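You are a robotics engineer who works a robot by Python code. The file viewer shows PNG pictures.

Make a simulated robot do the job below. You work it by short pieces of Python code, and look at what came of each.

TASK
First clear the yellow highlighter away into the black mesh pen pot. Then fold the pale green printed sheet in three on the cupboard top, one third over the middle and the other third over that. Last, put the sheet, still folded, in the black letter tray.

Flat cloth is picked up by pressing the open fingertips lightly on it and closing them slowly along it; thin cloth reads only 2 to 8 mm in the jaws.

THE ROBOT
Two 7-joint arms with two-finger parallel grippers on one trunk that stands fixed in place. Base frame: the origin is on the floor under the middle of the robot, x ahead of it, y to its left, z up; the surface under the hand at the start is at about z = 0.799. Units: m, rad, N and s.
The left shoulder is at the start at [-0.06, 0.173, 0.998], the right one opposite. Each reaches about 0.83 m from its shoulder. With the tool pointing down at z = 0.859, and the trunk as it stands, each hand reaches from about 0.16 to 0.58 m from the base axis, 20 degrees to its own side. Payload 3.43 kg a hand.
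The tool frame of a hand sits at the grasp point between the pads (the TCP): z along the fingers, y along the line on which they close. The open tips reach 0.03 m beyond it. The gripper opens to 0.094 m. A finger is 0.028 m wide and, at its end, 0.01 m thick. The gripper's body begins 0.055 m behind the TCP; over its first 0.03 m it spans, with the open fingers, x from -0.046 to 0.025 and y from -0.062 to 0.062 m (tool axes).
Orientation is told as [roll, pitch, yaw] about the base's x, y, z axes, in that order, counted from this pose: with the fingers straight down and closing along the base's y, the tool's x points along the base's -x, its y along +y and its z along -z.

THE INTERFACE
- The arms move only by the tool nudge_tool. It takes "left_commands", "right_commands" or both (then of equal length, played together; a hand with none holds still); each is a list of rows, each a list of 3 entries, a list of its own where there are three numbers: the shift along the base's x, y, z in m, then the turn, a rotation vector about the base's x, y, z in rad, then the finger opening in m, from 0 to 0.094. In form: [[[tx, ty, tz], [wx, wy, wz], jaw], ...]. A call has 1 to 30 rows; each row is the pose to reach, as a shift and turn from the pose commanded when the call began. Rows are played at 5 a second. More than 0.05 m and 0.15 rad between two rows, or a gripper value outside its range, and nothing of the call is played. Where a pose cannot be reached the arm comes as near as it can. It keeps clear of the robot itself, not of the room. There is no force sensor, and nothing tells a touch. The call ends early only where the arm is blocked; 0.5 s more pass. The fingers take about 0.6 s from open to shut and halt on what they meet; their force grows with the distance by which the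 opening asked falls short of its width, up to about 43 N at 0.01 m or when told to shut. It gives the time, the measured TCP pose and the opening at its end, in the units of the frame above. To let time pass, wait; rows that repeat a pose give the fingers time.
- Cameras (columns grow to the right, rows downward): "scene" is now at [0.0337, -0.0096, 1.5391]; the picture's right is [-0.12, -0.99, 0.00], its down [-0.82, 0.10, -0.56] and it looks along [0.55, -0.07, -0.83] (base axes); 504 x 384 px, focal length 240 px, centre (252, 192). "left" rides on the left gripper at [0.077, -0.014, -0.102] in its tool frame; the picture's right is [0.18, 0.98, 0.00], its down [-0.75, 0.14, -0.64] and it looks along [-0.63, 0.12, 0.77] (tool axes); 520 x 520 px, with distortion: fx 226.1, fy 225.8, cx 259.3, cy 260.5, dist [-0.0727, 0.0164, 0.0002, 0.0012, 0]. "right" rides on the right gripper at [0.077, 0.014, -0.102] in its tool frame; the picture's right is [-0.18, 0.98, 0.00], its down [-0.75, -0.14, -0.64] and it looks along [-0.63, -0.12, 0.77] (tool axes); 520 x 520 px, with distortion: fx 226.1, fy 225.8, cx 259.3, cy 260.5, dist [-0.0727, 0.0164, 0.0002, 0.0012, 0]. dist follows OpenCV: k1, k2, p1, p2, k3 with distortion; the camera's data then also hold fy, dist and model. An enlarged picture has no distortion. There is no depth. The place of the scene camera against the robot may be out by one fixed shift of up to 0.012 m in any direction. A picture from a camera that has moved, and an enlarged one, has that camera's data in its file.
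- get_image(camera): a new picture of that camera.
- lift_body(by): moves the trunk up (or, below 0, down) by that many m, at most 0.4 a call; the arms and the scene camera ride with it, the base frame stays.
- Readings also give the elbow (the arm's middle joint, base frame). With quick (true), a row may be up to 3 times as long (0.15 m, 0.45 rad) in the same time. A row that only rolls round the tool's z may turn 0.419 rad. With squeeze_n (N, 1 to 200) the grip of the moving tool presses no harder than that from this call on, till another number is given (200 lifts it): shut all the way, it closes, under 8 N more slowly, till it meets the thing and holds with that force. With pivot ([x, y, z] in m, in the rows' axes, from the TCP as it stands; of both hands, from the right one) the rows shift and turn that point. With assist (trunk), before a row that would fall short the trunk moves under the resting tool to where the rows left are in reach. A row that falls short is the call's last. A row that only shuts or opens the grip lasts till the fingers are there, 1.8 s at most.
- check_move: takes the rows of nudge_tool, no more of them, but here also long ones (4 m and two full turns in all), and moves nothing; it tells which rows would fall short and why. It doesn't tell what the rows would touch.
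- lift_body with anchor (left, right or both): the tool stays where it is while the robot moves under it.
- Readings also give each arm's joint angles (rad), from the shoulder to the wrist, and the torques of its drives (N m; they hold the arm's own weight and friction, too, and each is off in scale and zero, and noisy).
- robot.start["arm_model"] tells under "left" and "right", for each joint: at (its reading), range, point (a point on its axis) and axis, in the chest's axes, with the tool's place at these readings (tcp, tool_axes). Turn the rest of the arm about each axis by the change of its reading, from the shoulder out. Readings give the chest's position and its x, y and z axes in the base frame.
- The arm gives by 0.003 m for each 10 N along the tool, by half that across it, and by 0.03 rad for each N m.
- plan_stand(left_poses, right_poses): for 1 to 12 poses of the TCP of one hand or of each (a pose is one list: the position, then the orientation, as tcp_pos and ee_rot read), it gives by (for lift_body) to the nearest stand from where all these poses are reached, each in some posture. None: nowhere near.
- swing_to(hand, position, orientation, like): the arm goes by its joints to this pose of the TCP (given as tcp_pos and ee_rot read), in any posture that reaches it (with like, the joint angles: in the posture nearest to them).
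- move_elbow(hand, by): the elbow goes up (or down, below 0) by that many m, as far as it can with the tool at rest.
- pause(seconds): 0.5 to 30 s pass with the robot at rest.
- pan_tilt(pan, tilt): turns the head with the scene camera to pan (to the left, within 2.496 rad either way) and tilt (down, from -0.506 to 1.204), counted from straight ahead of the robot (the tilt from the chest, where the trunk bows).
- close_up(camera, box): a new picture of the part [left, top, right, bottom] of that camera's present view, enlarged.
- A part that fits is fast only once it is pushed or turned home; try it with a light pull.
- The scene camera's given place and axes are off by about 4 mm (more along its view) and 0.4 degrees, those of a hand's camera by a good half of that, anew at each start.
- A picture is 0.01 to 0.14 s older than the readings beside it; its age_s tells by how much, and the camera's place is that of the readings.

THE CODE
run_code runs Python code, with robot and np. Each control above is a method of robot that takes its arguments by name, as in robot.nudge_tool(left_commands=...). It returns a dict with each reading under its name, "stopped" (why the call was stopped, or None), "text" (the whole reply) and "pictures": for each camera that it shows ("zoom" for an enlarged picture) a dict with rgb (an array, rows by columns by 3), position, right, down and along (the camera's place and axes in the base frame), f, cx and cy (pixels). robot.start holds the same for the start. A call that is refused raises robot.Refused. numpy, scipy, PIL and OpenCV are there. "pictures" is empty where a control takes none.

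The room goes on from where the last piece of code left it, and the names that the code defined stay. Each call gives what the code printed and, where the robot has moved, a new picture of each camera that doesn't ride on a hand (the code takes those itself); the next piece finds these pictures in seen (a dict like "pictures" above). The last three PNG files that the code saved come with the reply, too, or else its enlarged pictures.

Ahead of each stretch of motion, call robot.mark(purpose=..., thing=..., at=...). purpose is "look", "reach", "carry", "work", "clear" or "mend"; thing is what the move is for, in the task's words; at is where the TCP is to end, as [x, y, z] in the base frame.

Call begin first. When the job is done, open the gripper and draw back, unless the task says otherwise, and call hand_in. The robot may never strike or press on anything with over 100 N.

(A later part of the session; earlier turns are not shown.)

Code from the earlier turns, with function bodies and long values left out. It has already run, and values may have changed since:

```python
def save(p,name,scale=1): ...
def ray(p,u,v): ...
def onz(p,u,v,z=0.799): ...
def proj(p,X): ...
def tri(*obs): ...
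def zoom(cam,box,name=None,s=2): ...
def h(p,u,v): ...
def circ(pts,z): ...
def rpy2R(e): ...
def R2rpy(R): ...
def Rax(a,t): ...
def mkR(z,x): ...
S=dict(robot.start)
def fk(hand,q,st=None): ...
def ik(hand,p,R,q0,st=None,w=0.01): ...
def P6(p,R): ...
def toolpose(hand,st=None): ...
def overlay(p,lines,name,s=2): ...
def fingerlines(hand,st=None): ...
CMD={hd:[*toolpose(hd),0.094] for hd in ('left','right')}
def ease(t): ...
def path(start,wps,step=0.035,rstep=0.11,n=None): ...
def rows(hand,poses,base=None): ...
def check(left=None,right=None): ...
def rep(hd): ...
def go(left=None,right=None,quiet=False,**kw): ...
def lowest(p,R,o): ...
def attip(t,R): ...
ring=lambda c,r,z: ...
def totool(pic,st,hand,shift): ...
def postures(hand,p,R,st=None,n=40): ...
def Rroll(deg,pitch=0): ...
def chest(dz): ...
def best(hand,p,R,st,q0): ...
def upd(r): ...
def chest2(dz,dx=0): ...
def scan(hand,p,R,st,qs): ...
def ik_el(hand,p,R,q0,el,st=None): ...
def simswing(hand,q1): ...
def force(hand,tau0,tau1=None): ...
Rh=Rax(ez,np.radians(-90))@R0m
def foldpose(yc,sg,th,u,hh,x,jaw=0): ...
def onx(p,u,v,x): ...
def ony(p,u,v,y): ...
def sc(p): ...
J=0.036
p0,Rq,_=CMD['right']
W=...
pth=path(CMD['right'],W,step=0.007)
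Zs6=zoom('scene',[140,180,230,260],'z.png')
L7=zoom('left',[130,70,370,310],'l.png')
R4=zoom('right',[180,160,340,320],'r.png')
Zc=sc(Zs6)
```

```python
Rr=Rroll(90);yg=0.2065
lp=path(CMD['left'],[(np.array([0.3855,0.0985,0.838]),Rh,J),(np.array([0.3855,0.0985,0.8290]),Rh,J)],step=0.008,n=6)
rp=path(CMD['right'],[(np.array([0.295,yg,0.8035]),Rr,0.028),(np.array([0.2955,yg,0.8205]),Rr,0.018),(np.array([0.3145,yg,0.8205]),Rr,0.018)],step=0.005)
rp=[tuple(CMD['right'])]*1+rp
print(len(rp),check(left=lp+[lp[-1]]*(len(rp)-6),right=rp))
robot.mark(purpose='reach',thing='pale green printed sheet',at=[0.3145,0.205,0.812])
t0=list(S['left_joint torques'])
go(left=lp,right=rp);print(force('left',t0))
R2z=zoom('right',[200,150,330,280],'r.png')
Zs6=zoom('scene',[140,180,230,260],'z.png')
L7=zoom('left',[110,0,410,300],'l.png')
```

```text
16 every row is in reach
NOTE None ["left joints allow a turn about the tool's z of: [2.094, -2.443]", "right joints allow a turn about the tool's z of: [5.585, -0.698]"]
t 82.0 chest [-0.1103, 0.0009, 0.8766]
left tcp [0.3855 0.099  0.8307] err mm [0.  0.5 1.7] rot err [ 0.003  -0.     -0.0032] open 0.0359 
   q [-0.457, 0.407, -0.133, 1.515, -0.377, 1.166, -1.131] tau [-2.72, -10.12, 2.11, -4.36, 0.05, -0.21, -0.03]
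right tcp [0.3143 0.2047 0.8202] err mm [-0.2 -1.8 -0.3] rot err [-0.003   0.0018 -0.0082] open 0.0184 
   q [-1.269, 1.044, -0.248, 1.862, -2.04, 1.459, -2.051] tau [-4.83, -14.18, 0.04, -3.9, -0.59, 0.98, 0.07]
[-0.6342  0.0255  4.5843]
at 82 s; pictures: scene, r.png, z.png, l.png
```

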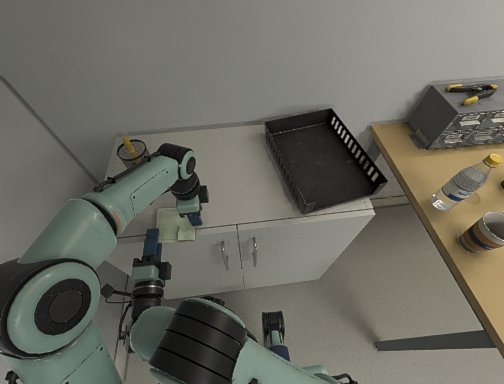

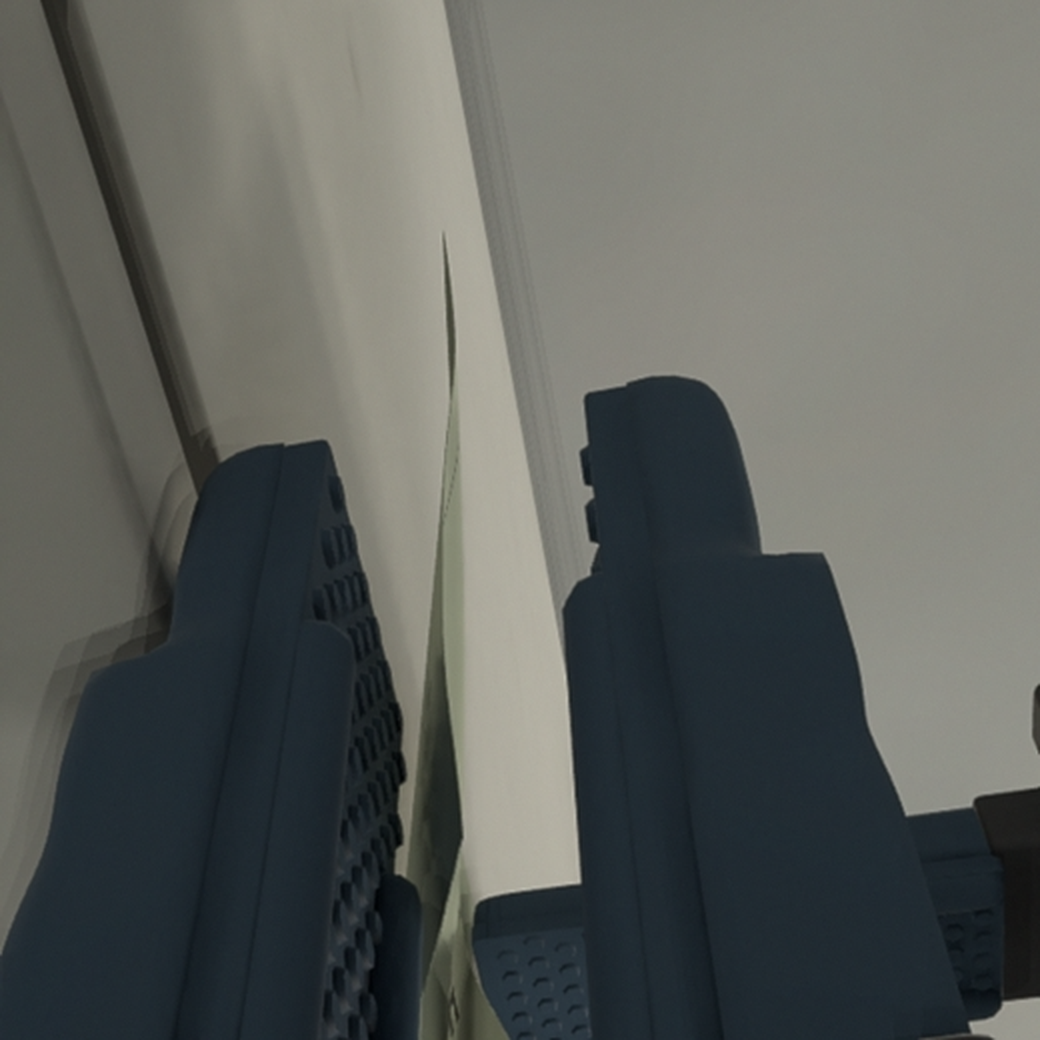

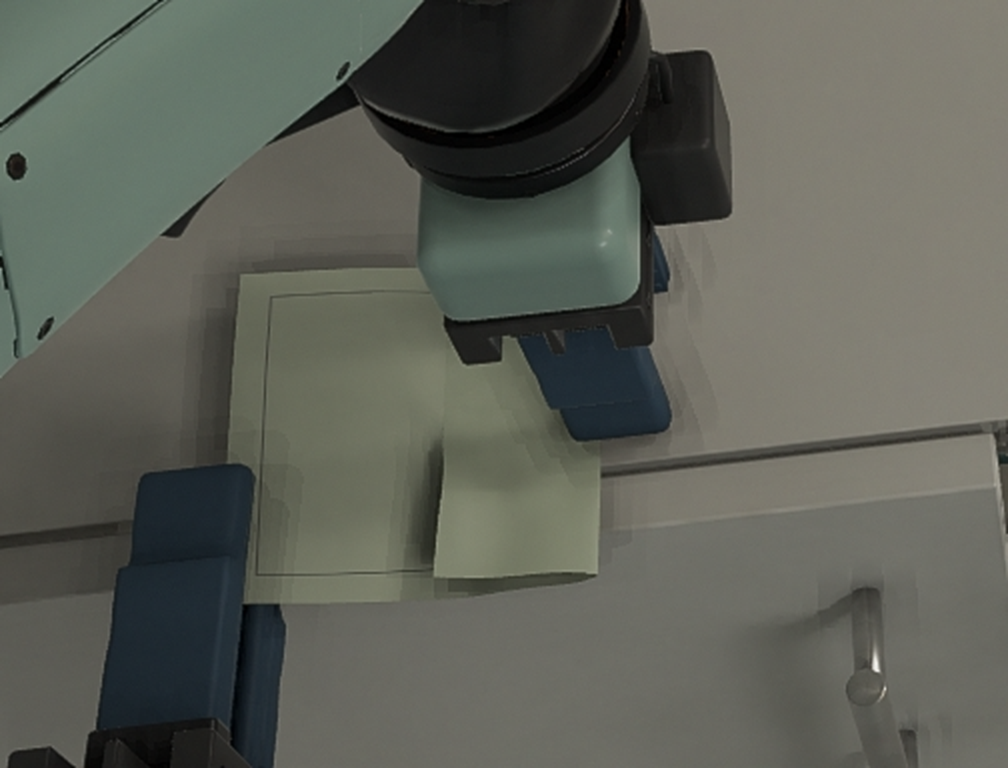

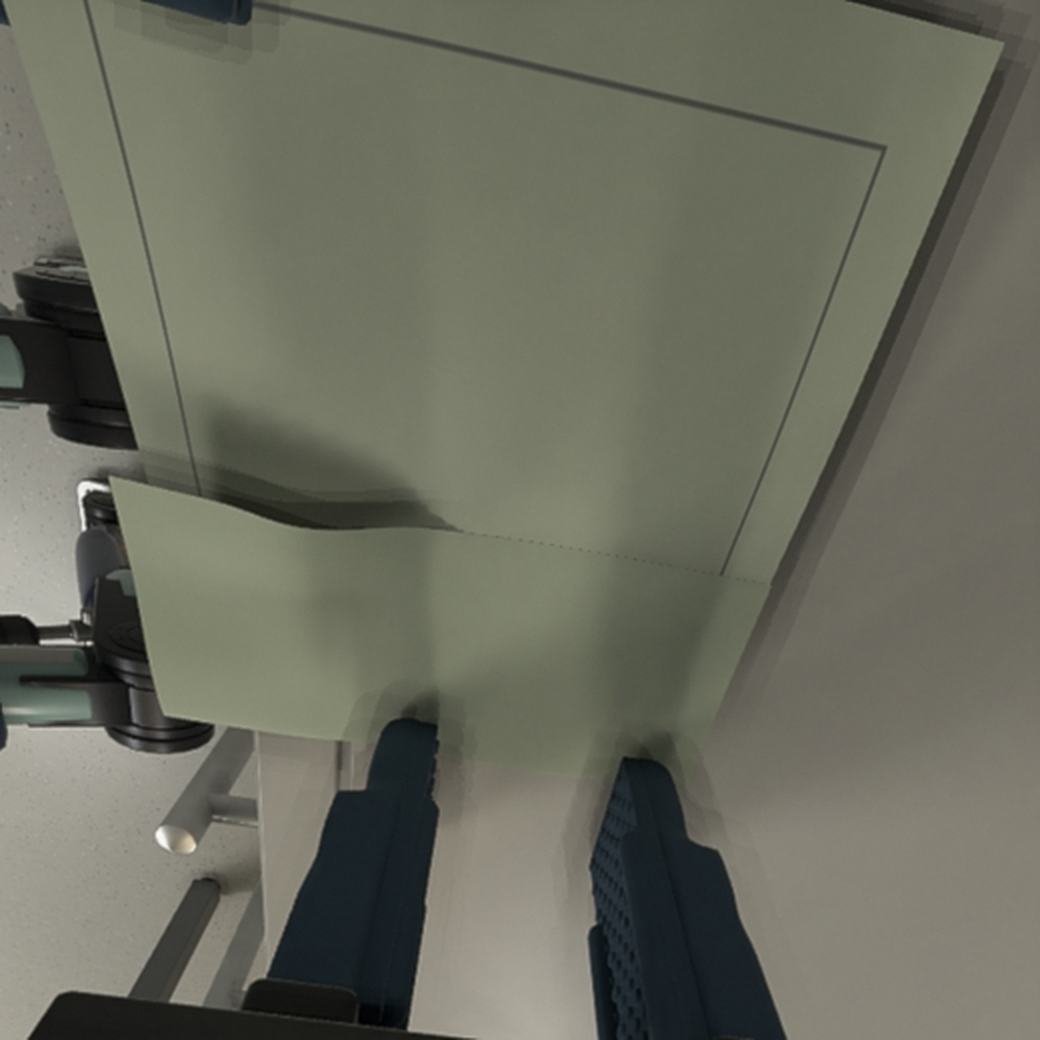

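```python
Zc=sc(Zs6)
print('corner',onx(*h(R2z,463,838),0.3145),'far',tri(h(Zc,241,274),h(R2z,443,232)),tri(h(L7,1004,43),h(R2z,443,232)))
pth=[(np.array([0.3145,yg,z]),Rr,j) for z,j in ((0.8195,0.013),(0.8175,0.008),(0.8155,0.004),(0.815,0.0),(0.815,0.0),(0.815,0.0))]
go(right=pth,squeeze_n=15)
yc2=0.1600
KEY=[(45,-.0245,.025),(90,-.005,.037),(135,.016,.037),(160,.028,.027)]
f2=[foldpose(yc2+0.001,-1,*k,0.3145) for k in KEY]
pth=path(CMD['right'],f2,step=0.012,rstep=0.125);print(len(pth),check(right=pth))
if 0.002<S['right_opening']<0.007:
    robot.mark(purpose='work',thing='pale green printed sheet',at=[float(v) for v in foldpose(yc2,-1,163,.031,.014,0.3145)[0]])
    go(right=pth);rep('left')
R3=zoom('right',[160,130,340,310],'r.png')
Zs6=zoom('scene',[140,180,230,260],'z.png')
L7=zoom('left',[110,20,410,320],'l.png')
```

```text
corner [0.3145 0.2021 0.8181] far (array([0.4165, 0.2096, 0.8161]), [0.0012, 0.0012]) (array([0.4193, 0.207 , 0.8155]), [0.0027, 0.0027])
NOTE None ["right joints allow a turn about the tool's z of: [5.585, -0.698]"]
t 83.6 chest [-0.1103, 0.0009, 0.8766]
right tcp [0.315  0.2067 0.813 ] err mm [ 0.5  0.2 -2. ] rot err [-0.003   0.0018 -0.0082] open 0.0059 
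   q [-1.265, 1.059, -0.25, 1.859, -2.042, 1.463, -2.037] tau [-5.39, -13.79, 0.16, -3.35, -0.44, 1.08, 0.11]
27 every row is in reach
NOTE None ["right joints allow a turn about the tool's z of: [2.618, -4.014]"]
t 89.6 chest [-0.1103, 0.001, 0.8766]
right tcp [0.3146 0.1188 0.8304] err mm [ 0.1 -1.  -0.9] rot err [-0.0039 -0.0002  0.0053] open 0.0051 
   q [-0.801, 0.846, 0.175, 2.183, -2.342, 1.773, 0.679] tau [-4.74, -11.67, 3.16, -2.66, -0.62, 1.14, 0.12]
left tcp [0.3855 0.0991 0.8307] err mm [0.  0.6 1.7] rot err [ 0.003  -0.     -0.0032] open 0.0359 
   q [-0.457, 0.407, -0.133, 1.515, -0.377, 1.166, -1.131] tau [-2.64, -10.05, 2.08, -4.44, 0.04, -0.22, -0.01]
at 90 s; pictures: scene, r.png, z.png, l.png
```

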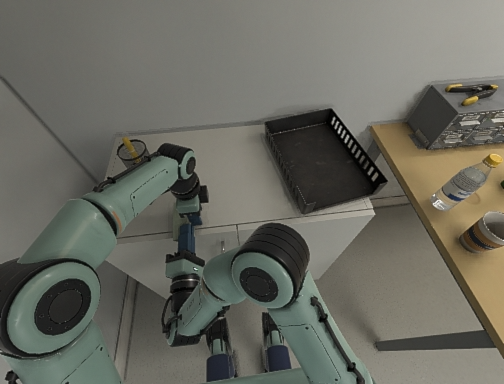

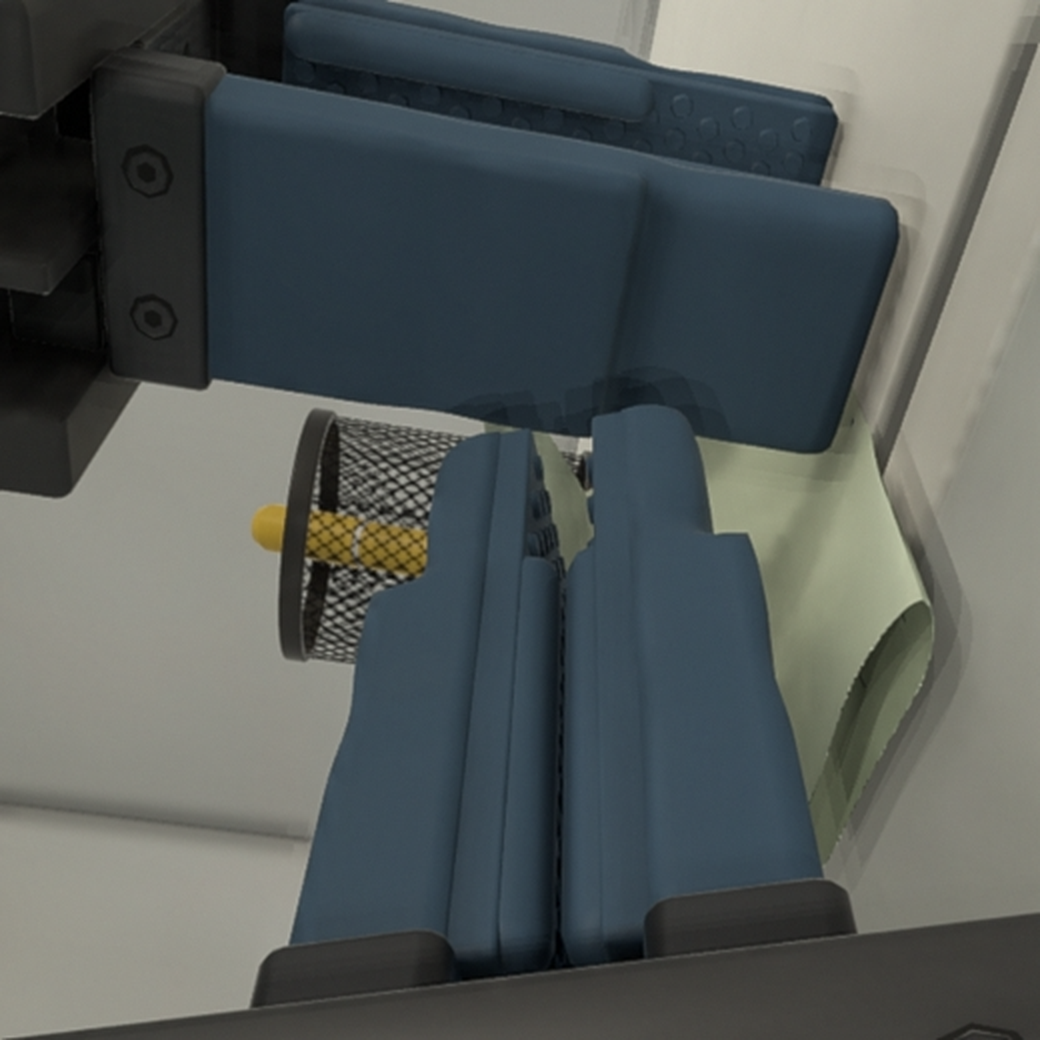

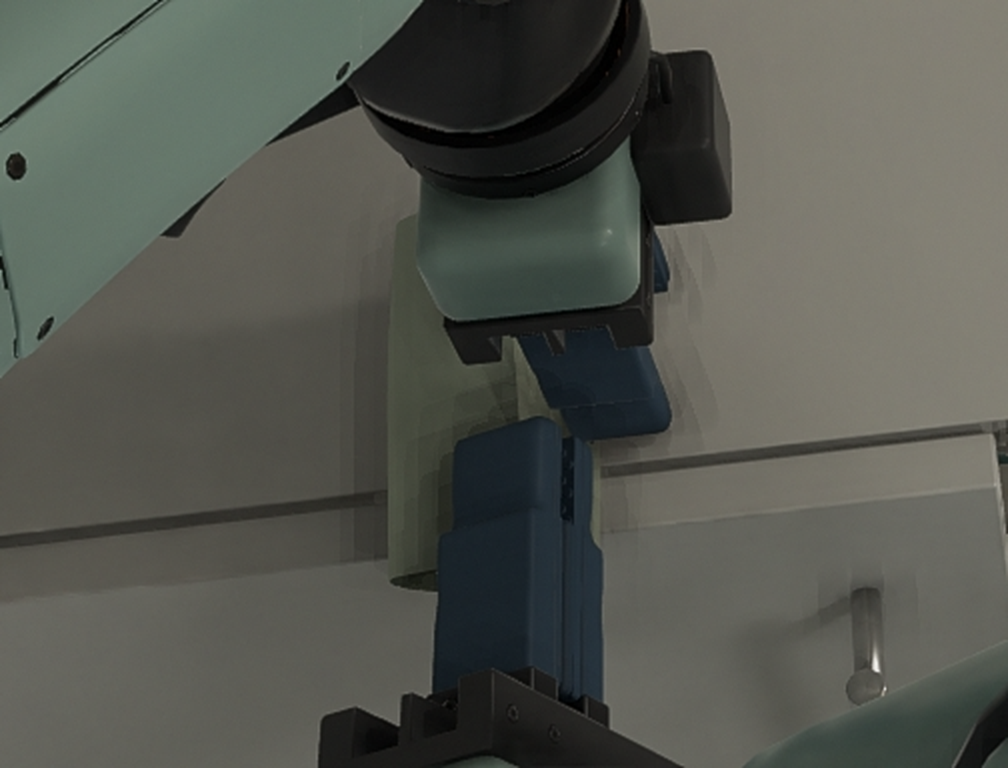

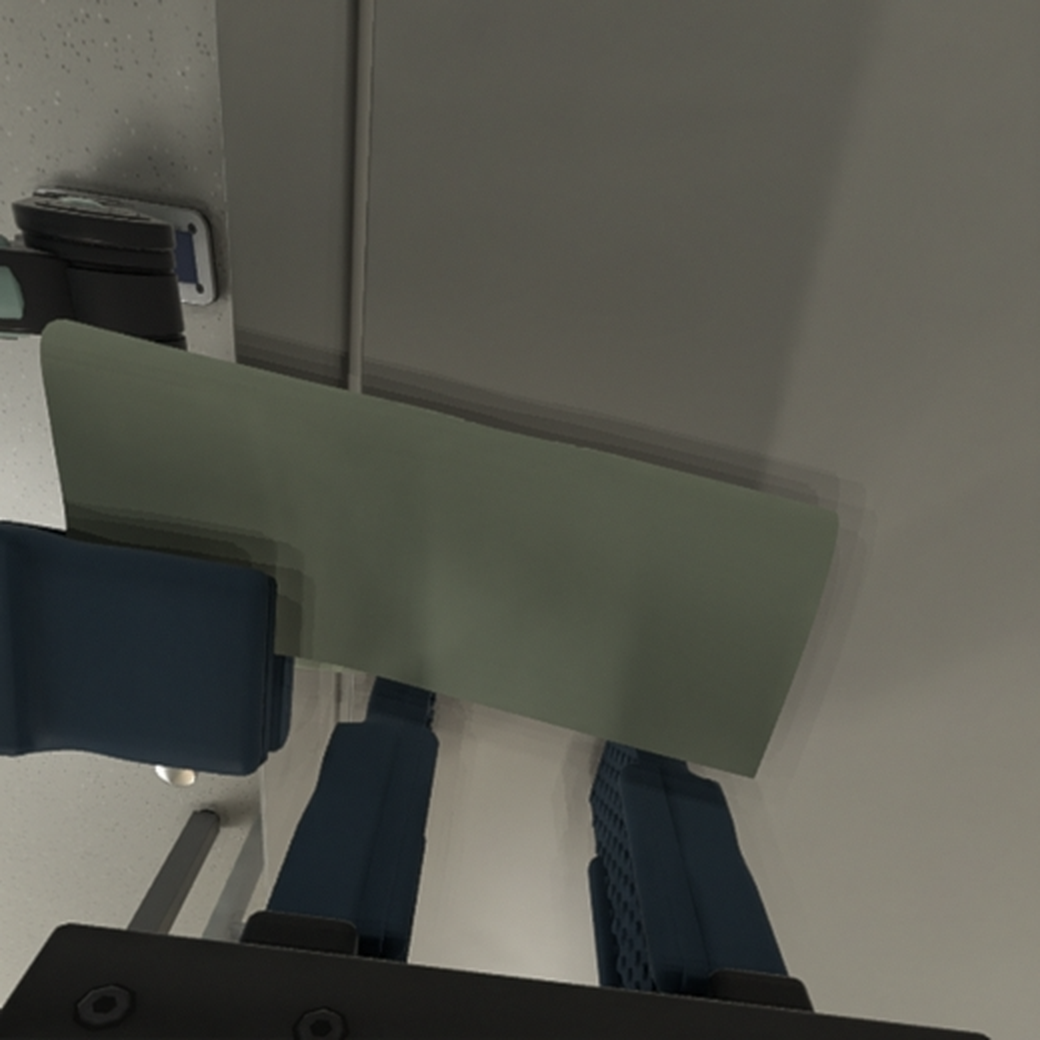

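```python
Zc=sc(Zs6)
print('edge at tips',onx(*h(L7,277,653),0.345),onz(*h(L7,277,653),0.831),'far corner',onx(*h(L7,754,777),0.4195))
print('scene edge',onz(*h(Zc,519,420),0.833),onz(*h(Zc,514,340),0.837))
print('bulb',tri(h(L7,50,322),h(Zc,390,580)),onz(*h(L7,835,512),0.812))
print('clamp edge px',onz(*h(L7,270,578),0.8375))
```

```text
edge at tips [0.345  0.1219 0.8345] [0.3441 0.1201 0.831 ] far corner [0.4195 0.1163 0.8388]
scene edge [0.3483 0.1212 0.833 ] [0.3715 0.1224 0.837 ]
bulb (array([0.3124, 0.1565, 0.8183]), [0.0019, 0.0019]) [0.4263 0.1503 0.812 ]
clamp edge px [0.3452 0.1341 0.8375]
at 90 s; pictures: none, as the robot has not moved
```

```python
tr0=list(S['right_joint torques'])
pf=np.array([0.3145,0.1125,0.818]);Rf=Rroll(-73)
go(right=path(CMD['right'],[(pf+[0,0.0005,0.005],Rf,0),(pf,Rf,0)],step=0.004))
print(force('right',tr0))
R3=zoom('right',[160,130,340,310],'r.png')
Zs6=zoom('scene',[140,180,230,260],'z.png')
L7=zoom('left',[110,20,410,320],'l.png')
```

```text
NOTE None ["right joints allow a turn about the tool's z of: [2.443, -4.189]"]
t 91.1 chest [-0.1104, 0.001, 0.8766]
right tcp [0.3161 0.1106 0.8182] err mm [ 1.6 -1.9  0.2] rot err [-0.0023 -0.0021  0.0049] open 0.0051 
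   q [-0.826, 0.862, 0.113, 2.201, -2.344, 1.765, 0.796] tau [-4.61, -11.5, 2.61, -2.18, -0.43, 1.1, 0.13]
[0.9224 1.205  0.4265]
at 91 s; pictures: scene, r.png, z.png, l.png
```

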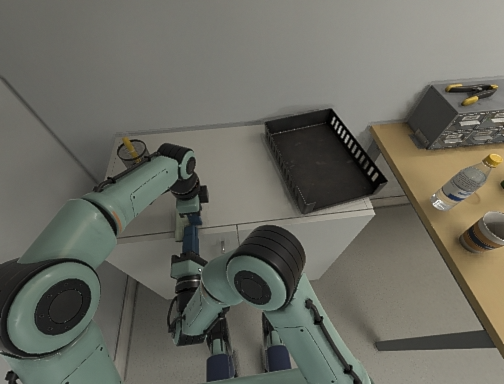

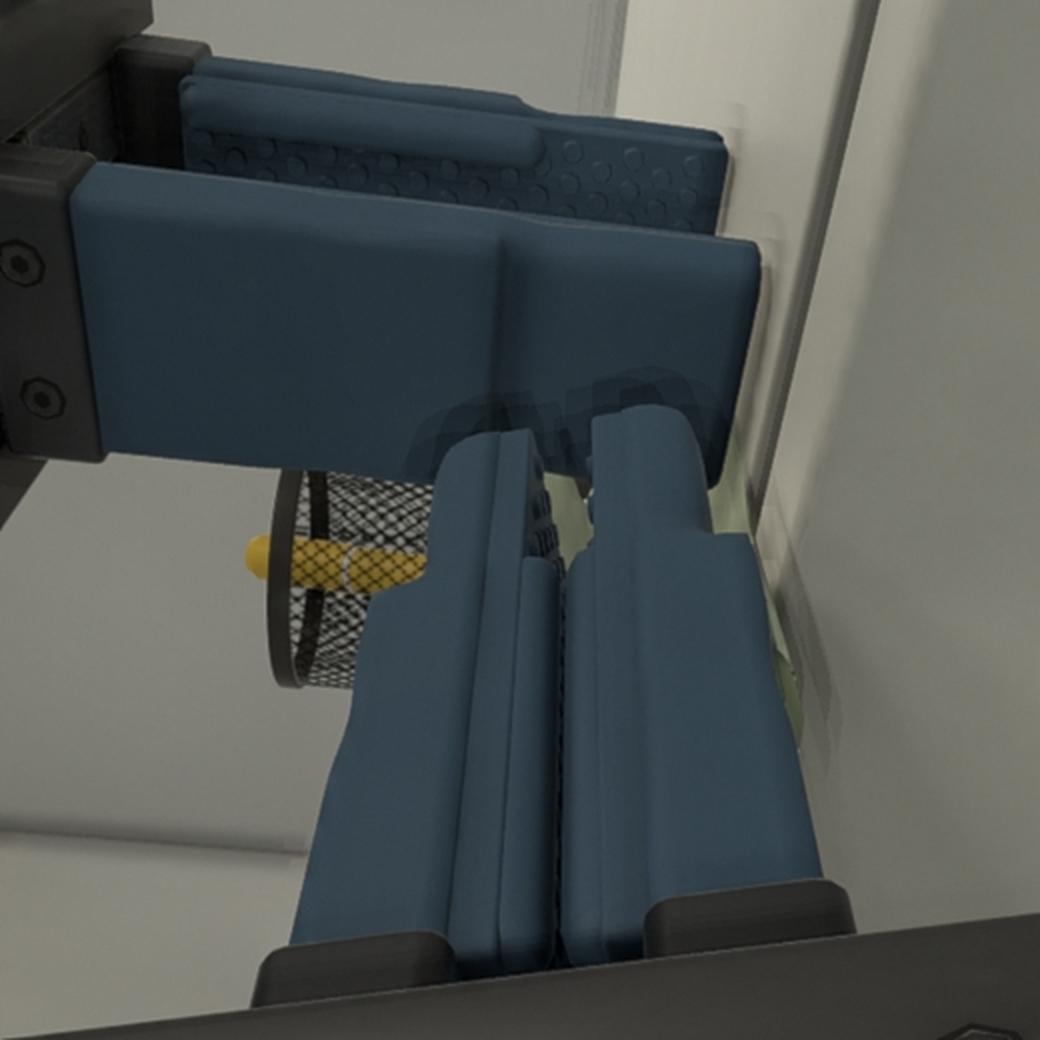

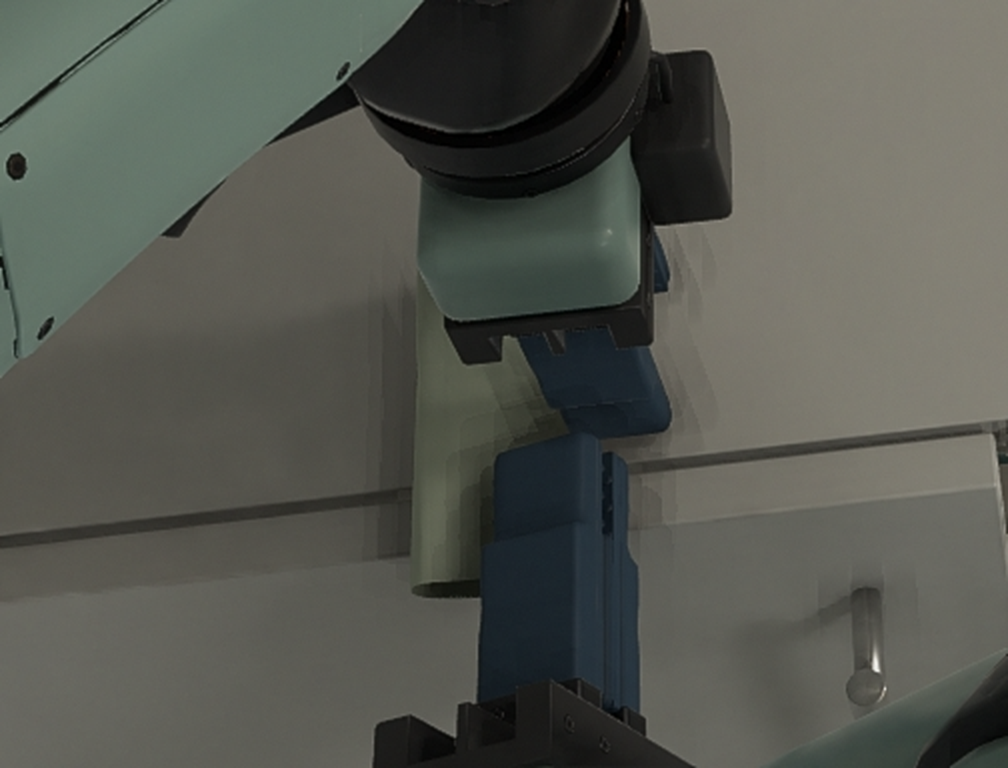

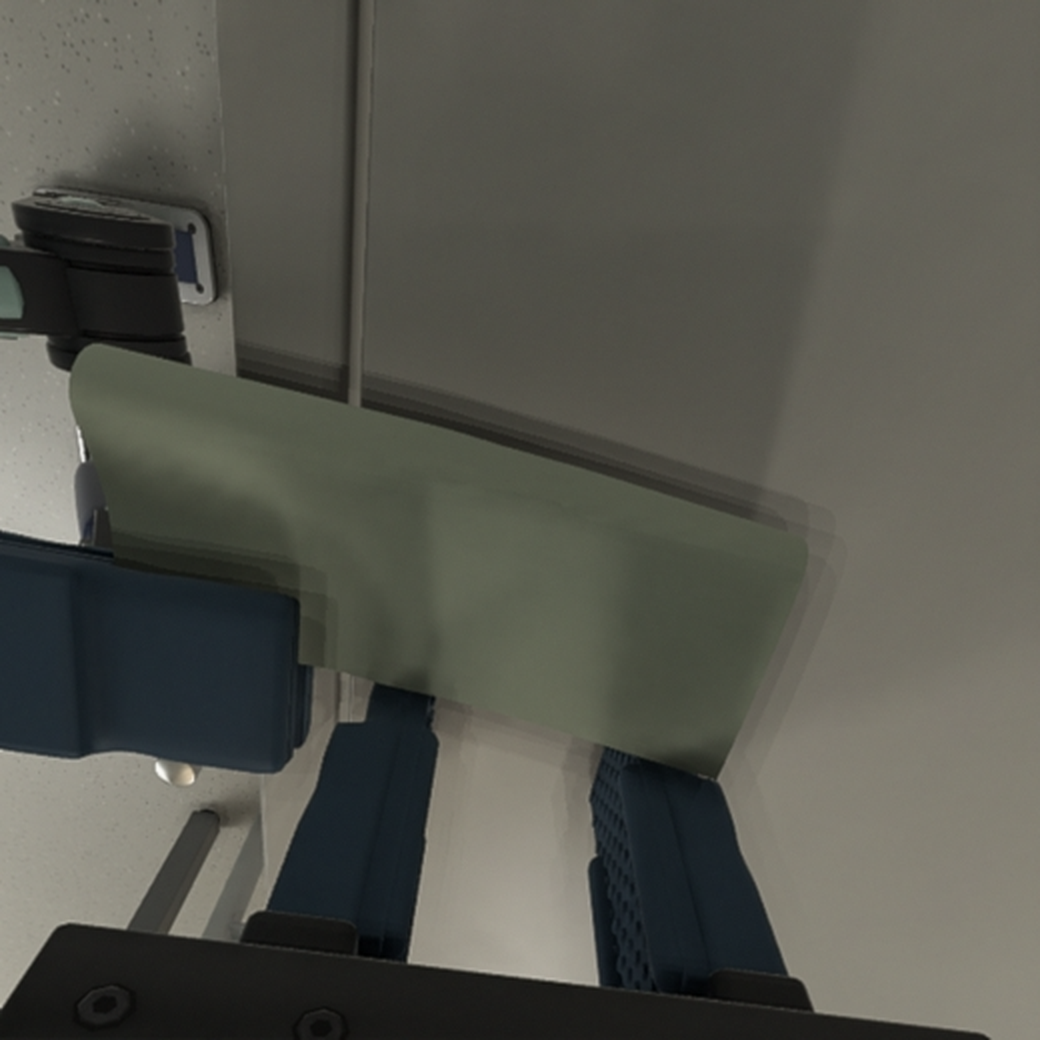

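```python
Zc=sc(Zs6)
print('edge at tips',onx(*h(L7,301,663),0.346),'far corner',onx(*h(L7,716,779),0.4195))
print('bulb',tri(h(L7,88,345),h(Zc,413,590)),onz(*h(L7,806,540),0.812),onx(*h(L7,806,545),0.4195))
rp=[(pf+[0,0,-0.0009],Rf,0),(pf+[0,0,-0.0018],Rf,0)]
W=[(np.array([0.3855,0.098,0.835]),Rh,J),(np.array([0.3855,0.094,0.868]),Rh,J),(np.array([0.3855,0.12,0.882]),Rh,J),(np.array([0.3855,0.151,0.868]),Rh,J)]
lp=[tuple(CMD['left'])]*3+path(CMD['left'],W,step=0.012);print(len(lp),check(left=lp,right=rp+[rp[-1]]*(len(lp)-2)))
robot.mark(purpose='work',thing='pale green printed sheet',at=[0.3855,0.15,0.829])
go(left=lp,right=rp);print(force('right',tr0))
R3=zoom('right',[160,130,340,310],'r.png')
Zs6=zoom('scene',[140,180,230,260],'z.png')
L7=zoom('left',[130,110,370,350],'l.png')
```

```text
edge at tips [0.346  0.1152 0.824 ] far corner [0.4195 0.1069 0.8261]
bulb (array([0.3126, 0.1529, 0.8094]), [0.0017, 0.0017]) [0.4237 0.1454 0.812 ] [0.4195 0.1471 0.8223]
14 every row is in reach
NOTE None ["left joints allow a turn about the tool's z of: [1.745, -4.887]", "right joints allow a turn about the tool's z of: [2.443, -4.189]"]
t 94.4 chest [-0.1103, 0.0009, 0.8766]
left tcp [0.387  0.1506 0.868 ] err mm [ 1.5 -0.4  0. ] rot err [ 0.002  -0.     -0.0032] open 0.0359 
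   q [-0.393, 0.319, -0.141, 1.47, -0.361, 1.26, -1.253] tau [-2.92, -12.13, 2.49, -5.42, 0.02, -0.12, -0.06]
right tcp [0.3138 0.1116 0.8166] err mm [-0.7 -0.9  0.4] rot err [ 0.0017 -0.004   0.0044] open 0.005 
   q [-0.826, 0.867, 0.112, 2.201, -2.347, 1.772, 0.799] tau [-4.28, -9.93, 2.42, -1.27, -0.05, 0.07, 0.04]
[1.3301 0.9178 3.9081]
at 94 s; pictures: scene, r.png, z.png, l.png
```

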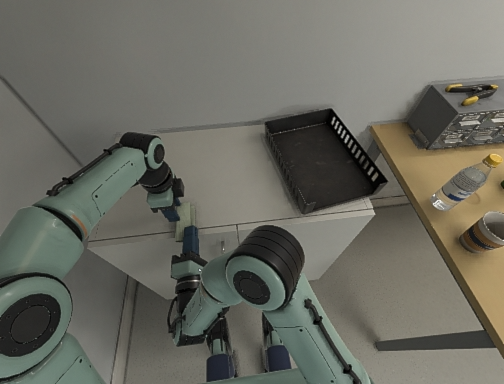

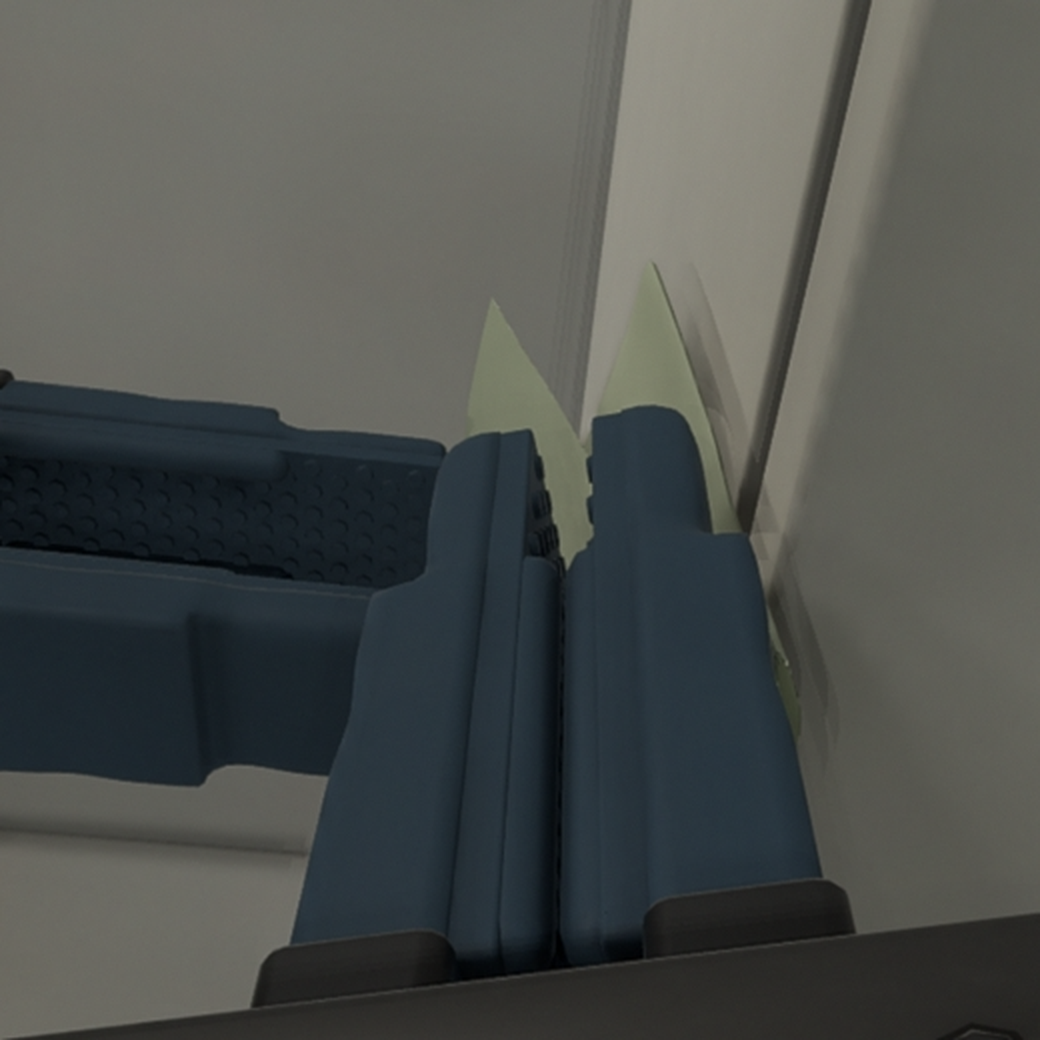

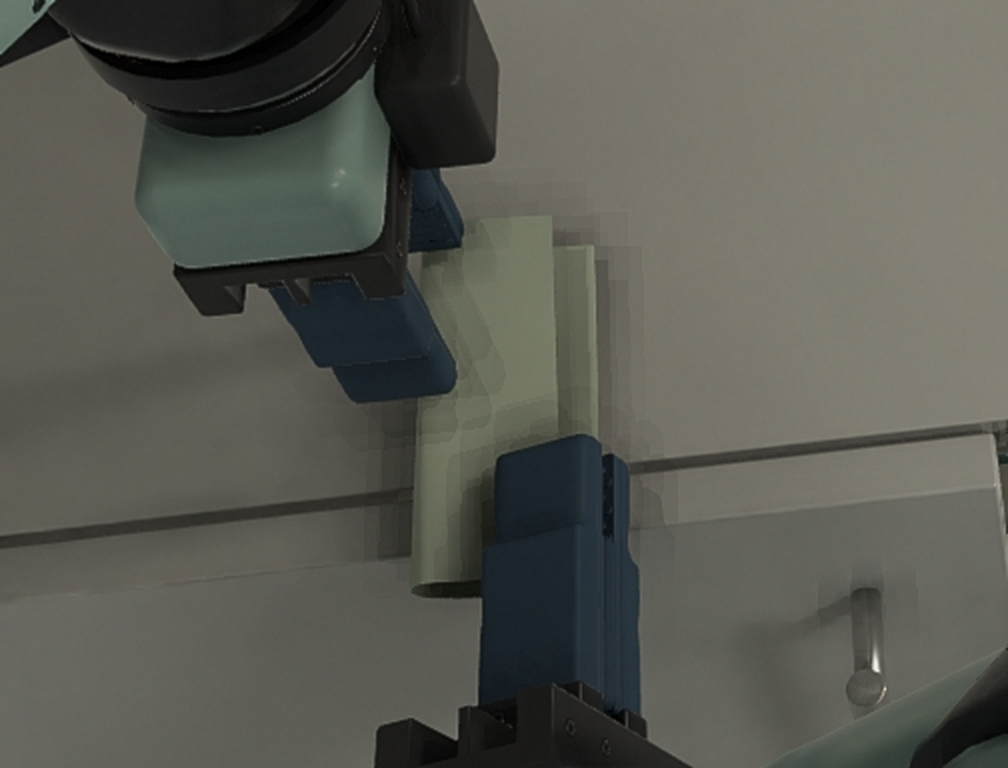

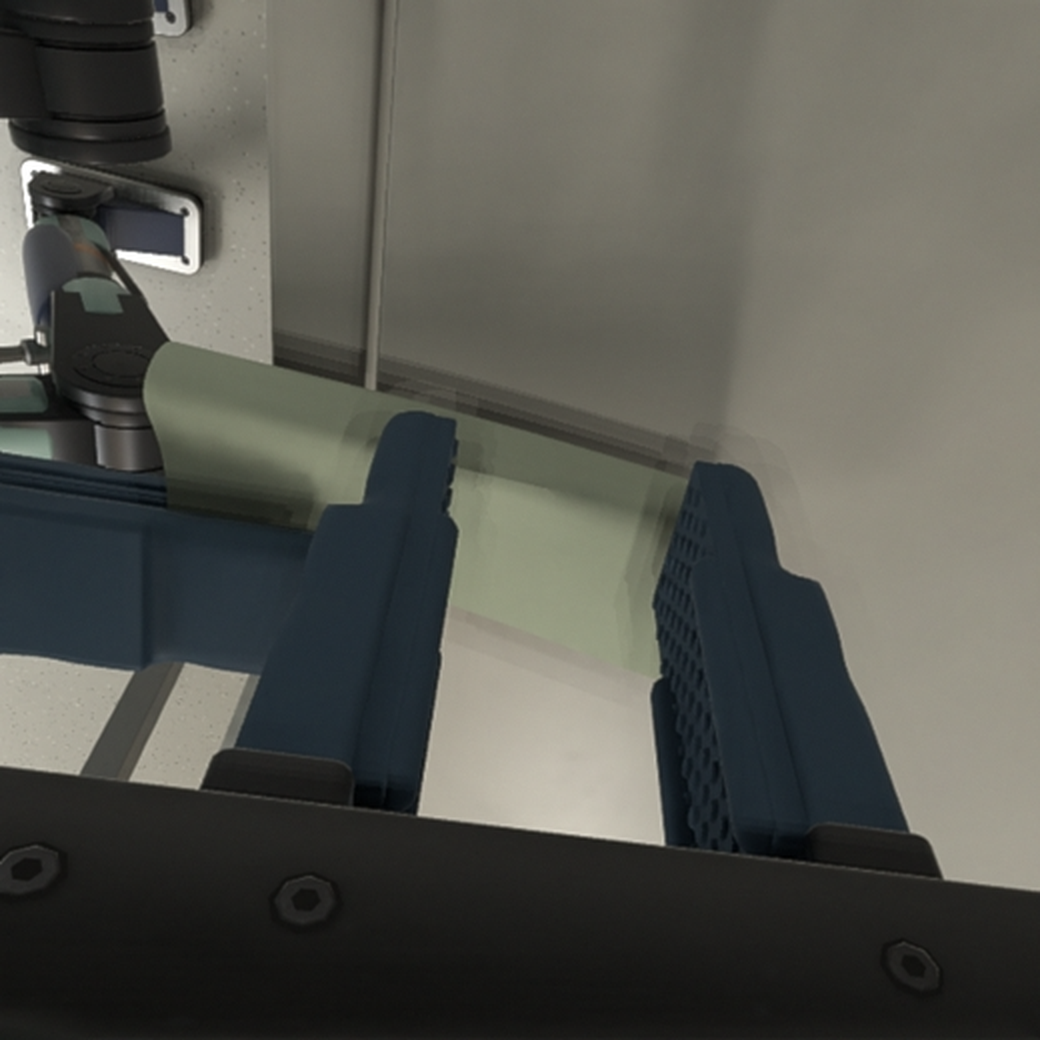

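```python
Zc=sc(Zs6)
print('flap2 far',tri(h(Zc,552,216),h(R3,492,298)),'crease1 far',tri(h(Zc,594,246),h(R3,653,262)))
print('bulb near',tri(h(L7,165,343),h(Zc,413,590)))
for z in (0.808,0.812,0.816):print(z,'bulb L',onz(*h(L7,457,410),z),onz(*h(L7,688,476),z),'scene',onz(*h(Zc,414,480),z),onz(*h(Zc,422,260),z))
print('flap edge near',onz(*h(Zc,557,435),0.82))
```

```text
flap2 far (array([0.4158, 0.1114, 0.8317]), [0.0025, 0.0025]) crease1 far (array([0.4196, 0.1042, 0.8064]), [0.0025, 0.0025])
bulb near (array([0.3136, 0.1539, 0.8078]), [0.0012, 0.0012])
0.808 bulb L [0.3663 0.1498 0.808 ] [0.4118 0.1443 0.808 ] scene [0.3461 0.1562 0.808 ] [0.4192 0.1577 0.808 ]
0.812 bulb L [0.3664 0.1517 0.812 ] [0.4108 0.1463 0.812 ] scene [0.3441 0.1551 0.812 ] [0.4167 0.1566 0.812 ]
0.816 bulb L [0.3665 0.1536 0.816 ] [0.4098 0.1484 0.816 ] scene [0.3421 0.1539 0.816 ] [0.4142 0.1554 0.816 ]
flap edge near [0.3492 0.1135 0.82  ]
at 94 s; pictures: none, as the robot has not moved
```

```python
go(left=path(CMD['left'],[(np.array([0.3855,0.152,0.8405]),Rh,J)],step=0.006));rep('right')
R3=zoom('right',[160,130,340,310],'r.png')
Zs6=zoom('scene',[140,180,230,260],'z.png')
L7=zoom('left',[130,110,370,350],'l.png')
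```

```text
NOTE None ["left joints allow a turn about the tool's z of: [1.92, -4.887]"]
t 96.0 chest [-0.1103, 0.0009, 0.8766]
left tcp [0.3864 0.1517 0.8397] err mm [ 0.9 -0.3 -0.8] rot err [ 0.002  -0.     -0.0032] open 0.0359 
   q [-0.372, 0.339, -0.147, 1.525, -0.365, 1.182, -1.248] tau [-2.8, -11.44, 2.38, -5.17, 0.02, -0.1, -0.03]
right tcp [0.3138 0.1117 0.8166] err mm [-0.7 -0.8  0.4] rot err [ 0.0017 -0.004   0.0064] open 0.005 
   q [-0.826, 0.867, 0.112, 2.201, -2.347, 1.772, 0.799] tau [-4.28, -9.92, 2.43, -1.23, -0.03, 0.08, 0.05]
at 96 s; pictures: scene, r.png, z.png, l.png
```

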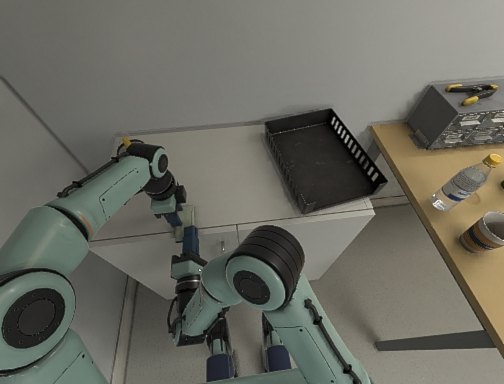

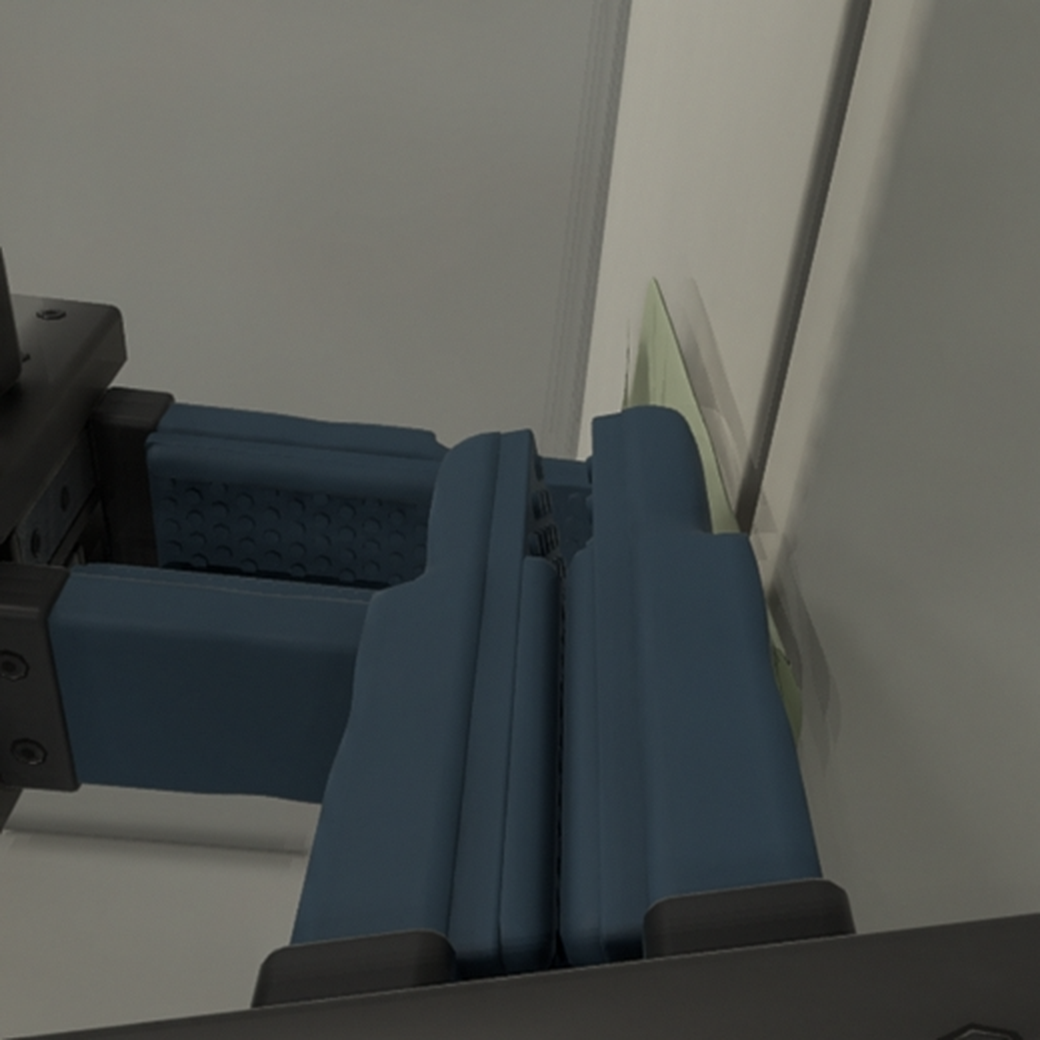

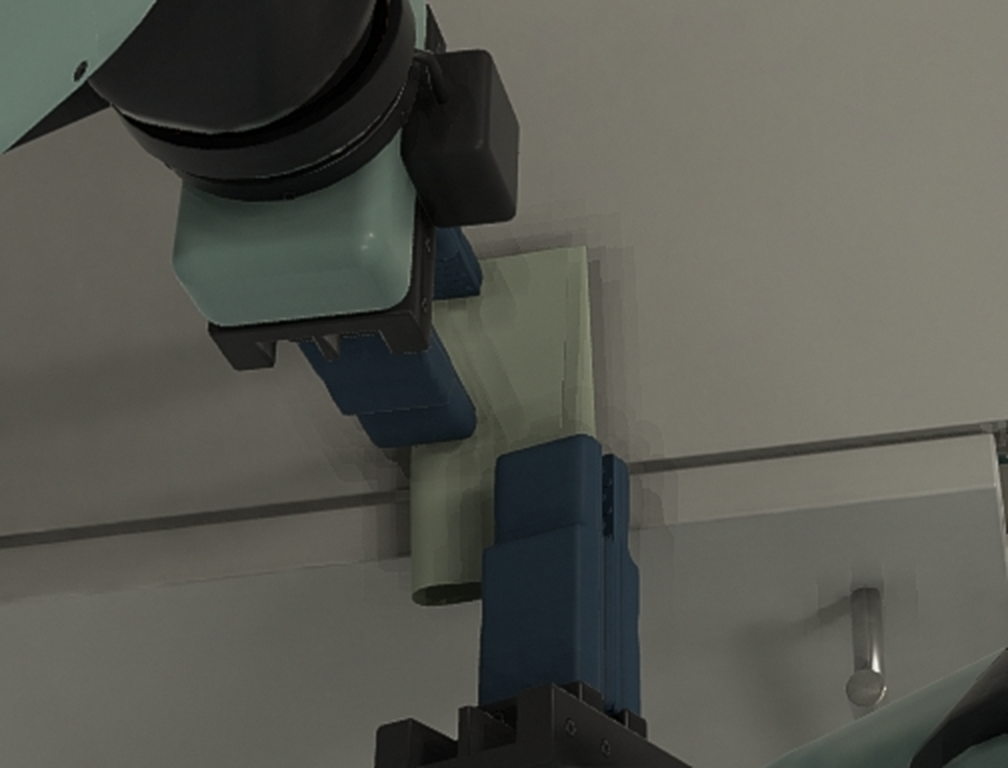

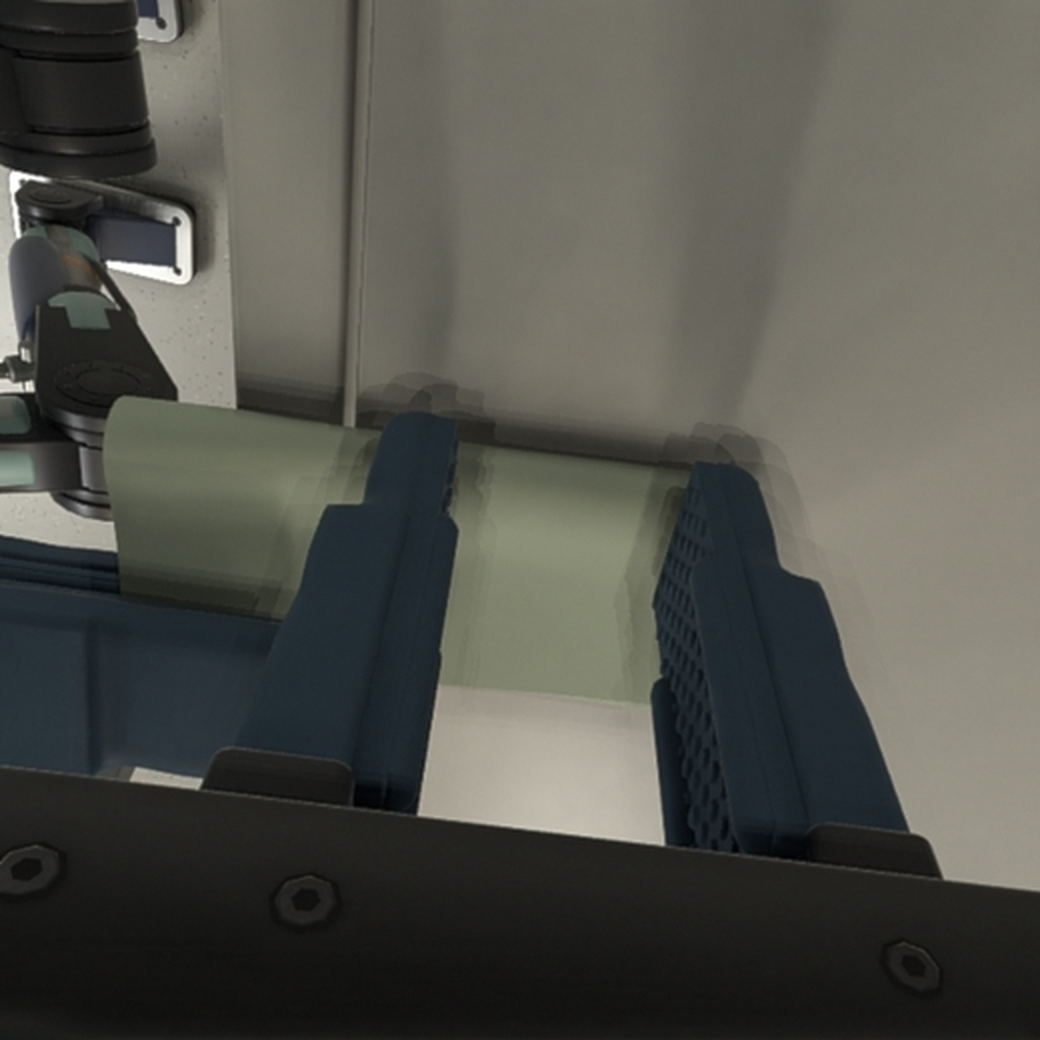

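```python
Zc=sc(Zs6)
print('flap2 far',tri(h(Zc,575,247),h(R3,628,318)),'crease1 far',tri(h(Zc,586,247),h(R3,655,278)))
print('bulb near',tri(h(L7,122,398),h(Zc,413,595)))
for z in (0.804,0.807):print(z,'bulb L',onz(*h(L7,240,408),z),onz(*h(L7,460,441),z),onz(*h(L7,690,463),z),'scene',onz(*h(Zc,411,480),z))
print('edge',onz(*h(L7,440,686),0.81),onz(*h(L7,650,703),0.808))
Za=zoom('scene',[165,195,210,245],'z.png')
```

```text
flap2 far (array([0.4175, 0.1111, 0.8093]), [0.0007, 0.0007]) crease1 far (array([0.42  , 0.1068, 0.8056]), [0.0025, 0.0025])
bulb near (array([0.3138, 0.1555, 0.8032]), [0.0009, 0.0009])
0.804 bulb L [0.3329 0.1568 0.804 ] [0.3677 0.1575 0.804 ] [0.4053 0.1604 0.804 ] scene [0.3482 0.1583 0.804 ]
0.807 bulb L [0.3337 0.1584 0.807 ] [0.3678 0.159  0.807 ] [0.4046 0.1619 0.807 ] scene [0.3466 0.1574 0.807 ]
edge [0.3697 0.1094 0.81  ] [0.4105 0.1106 0.808 ]
at 96 s; pictures: z.png
```

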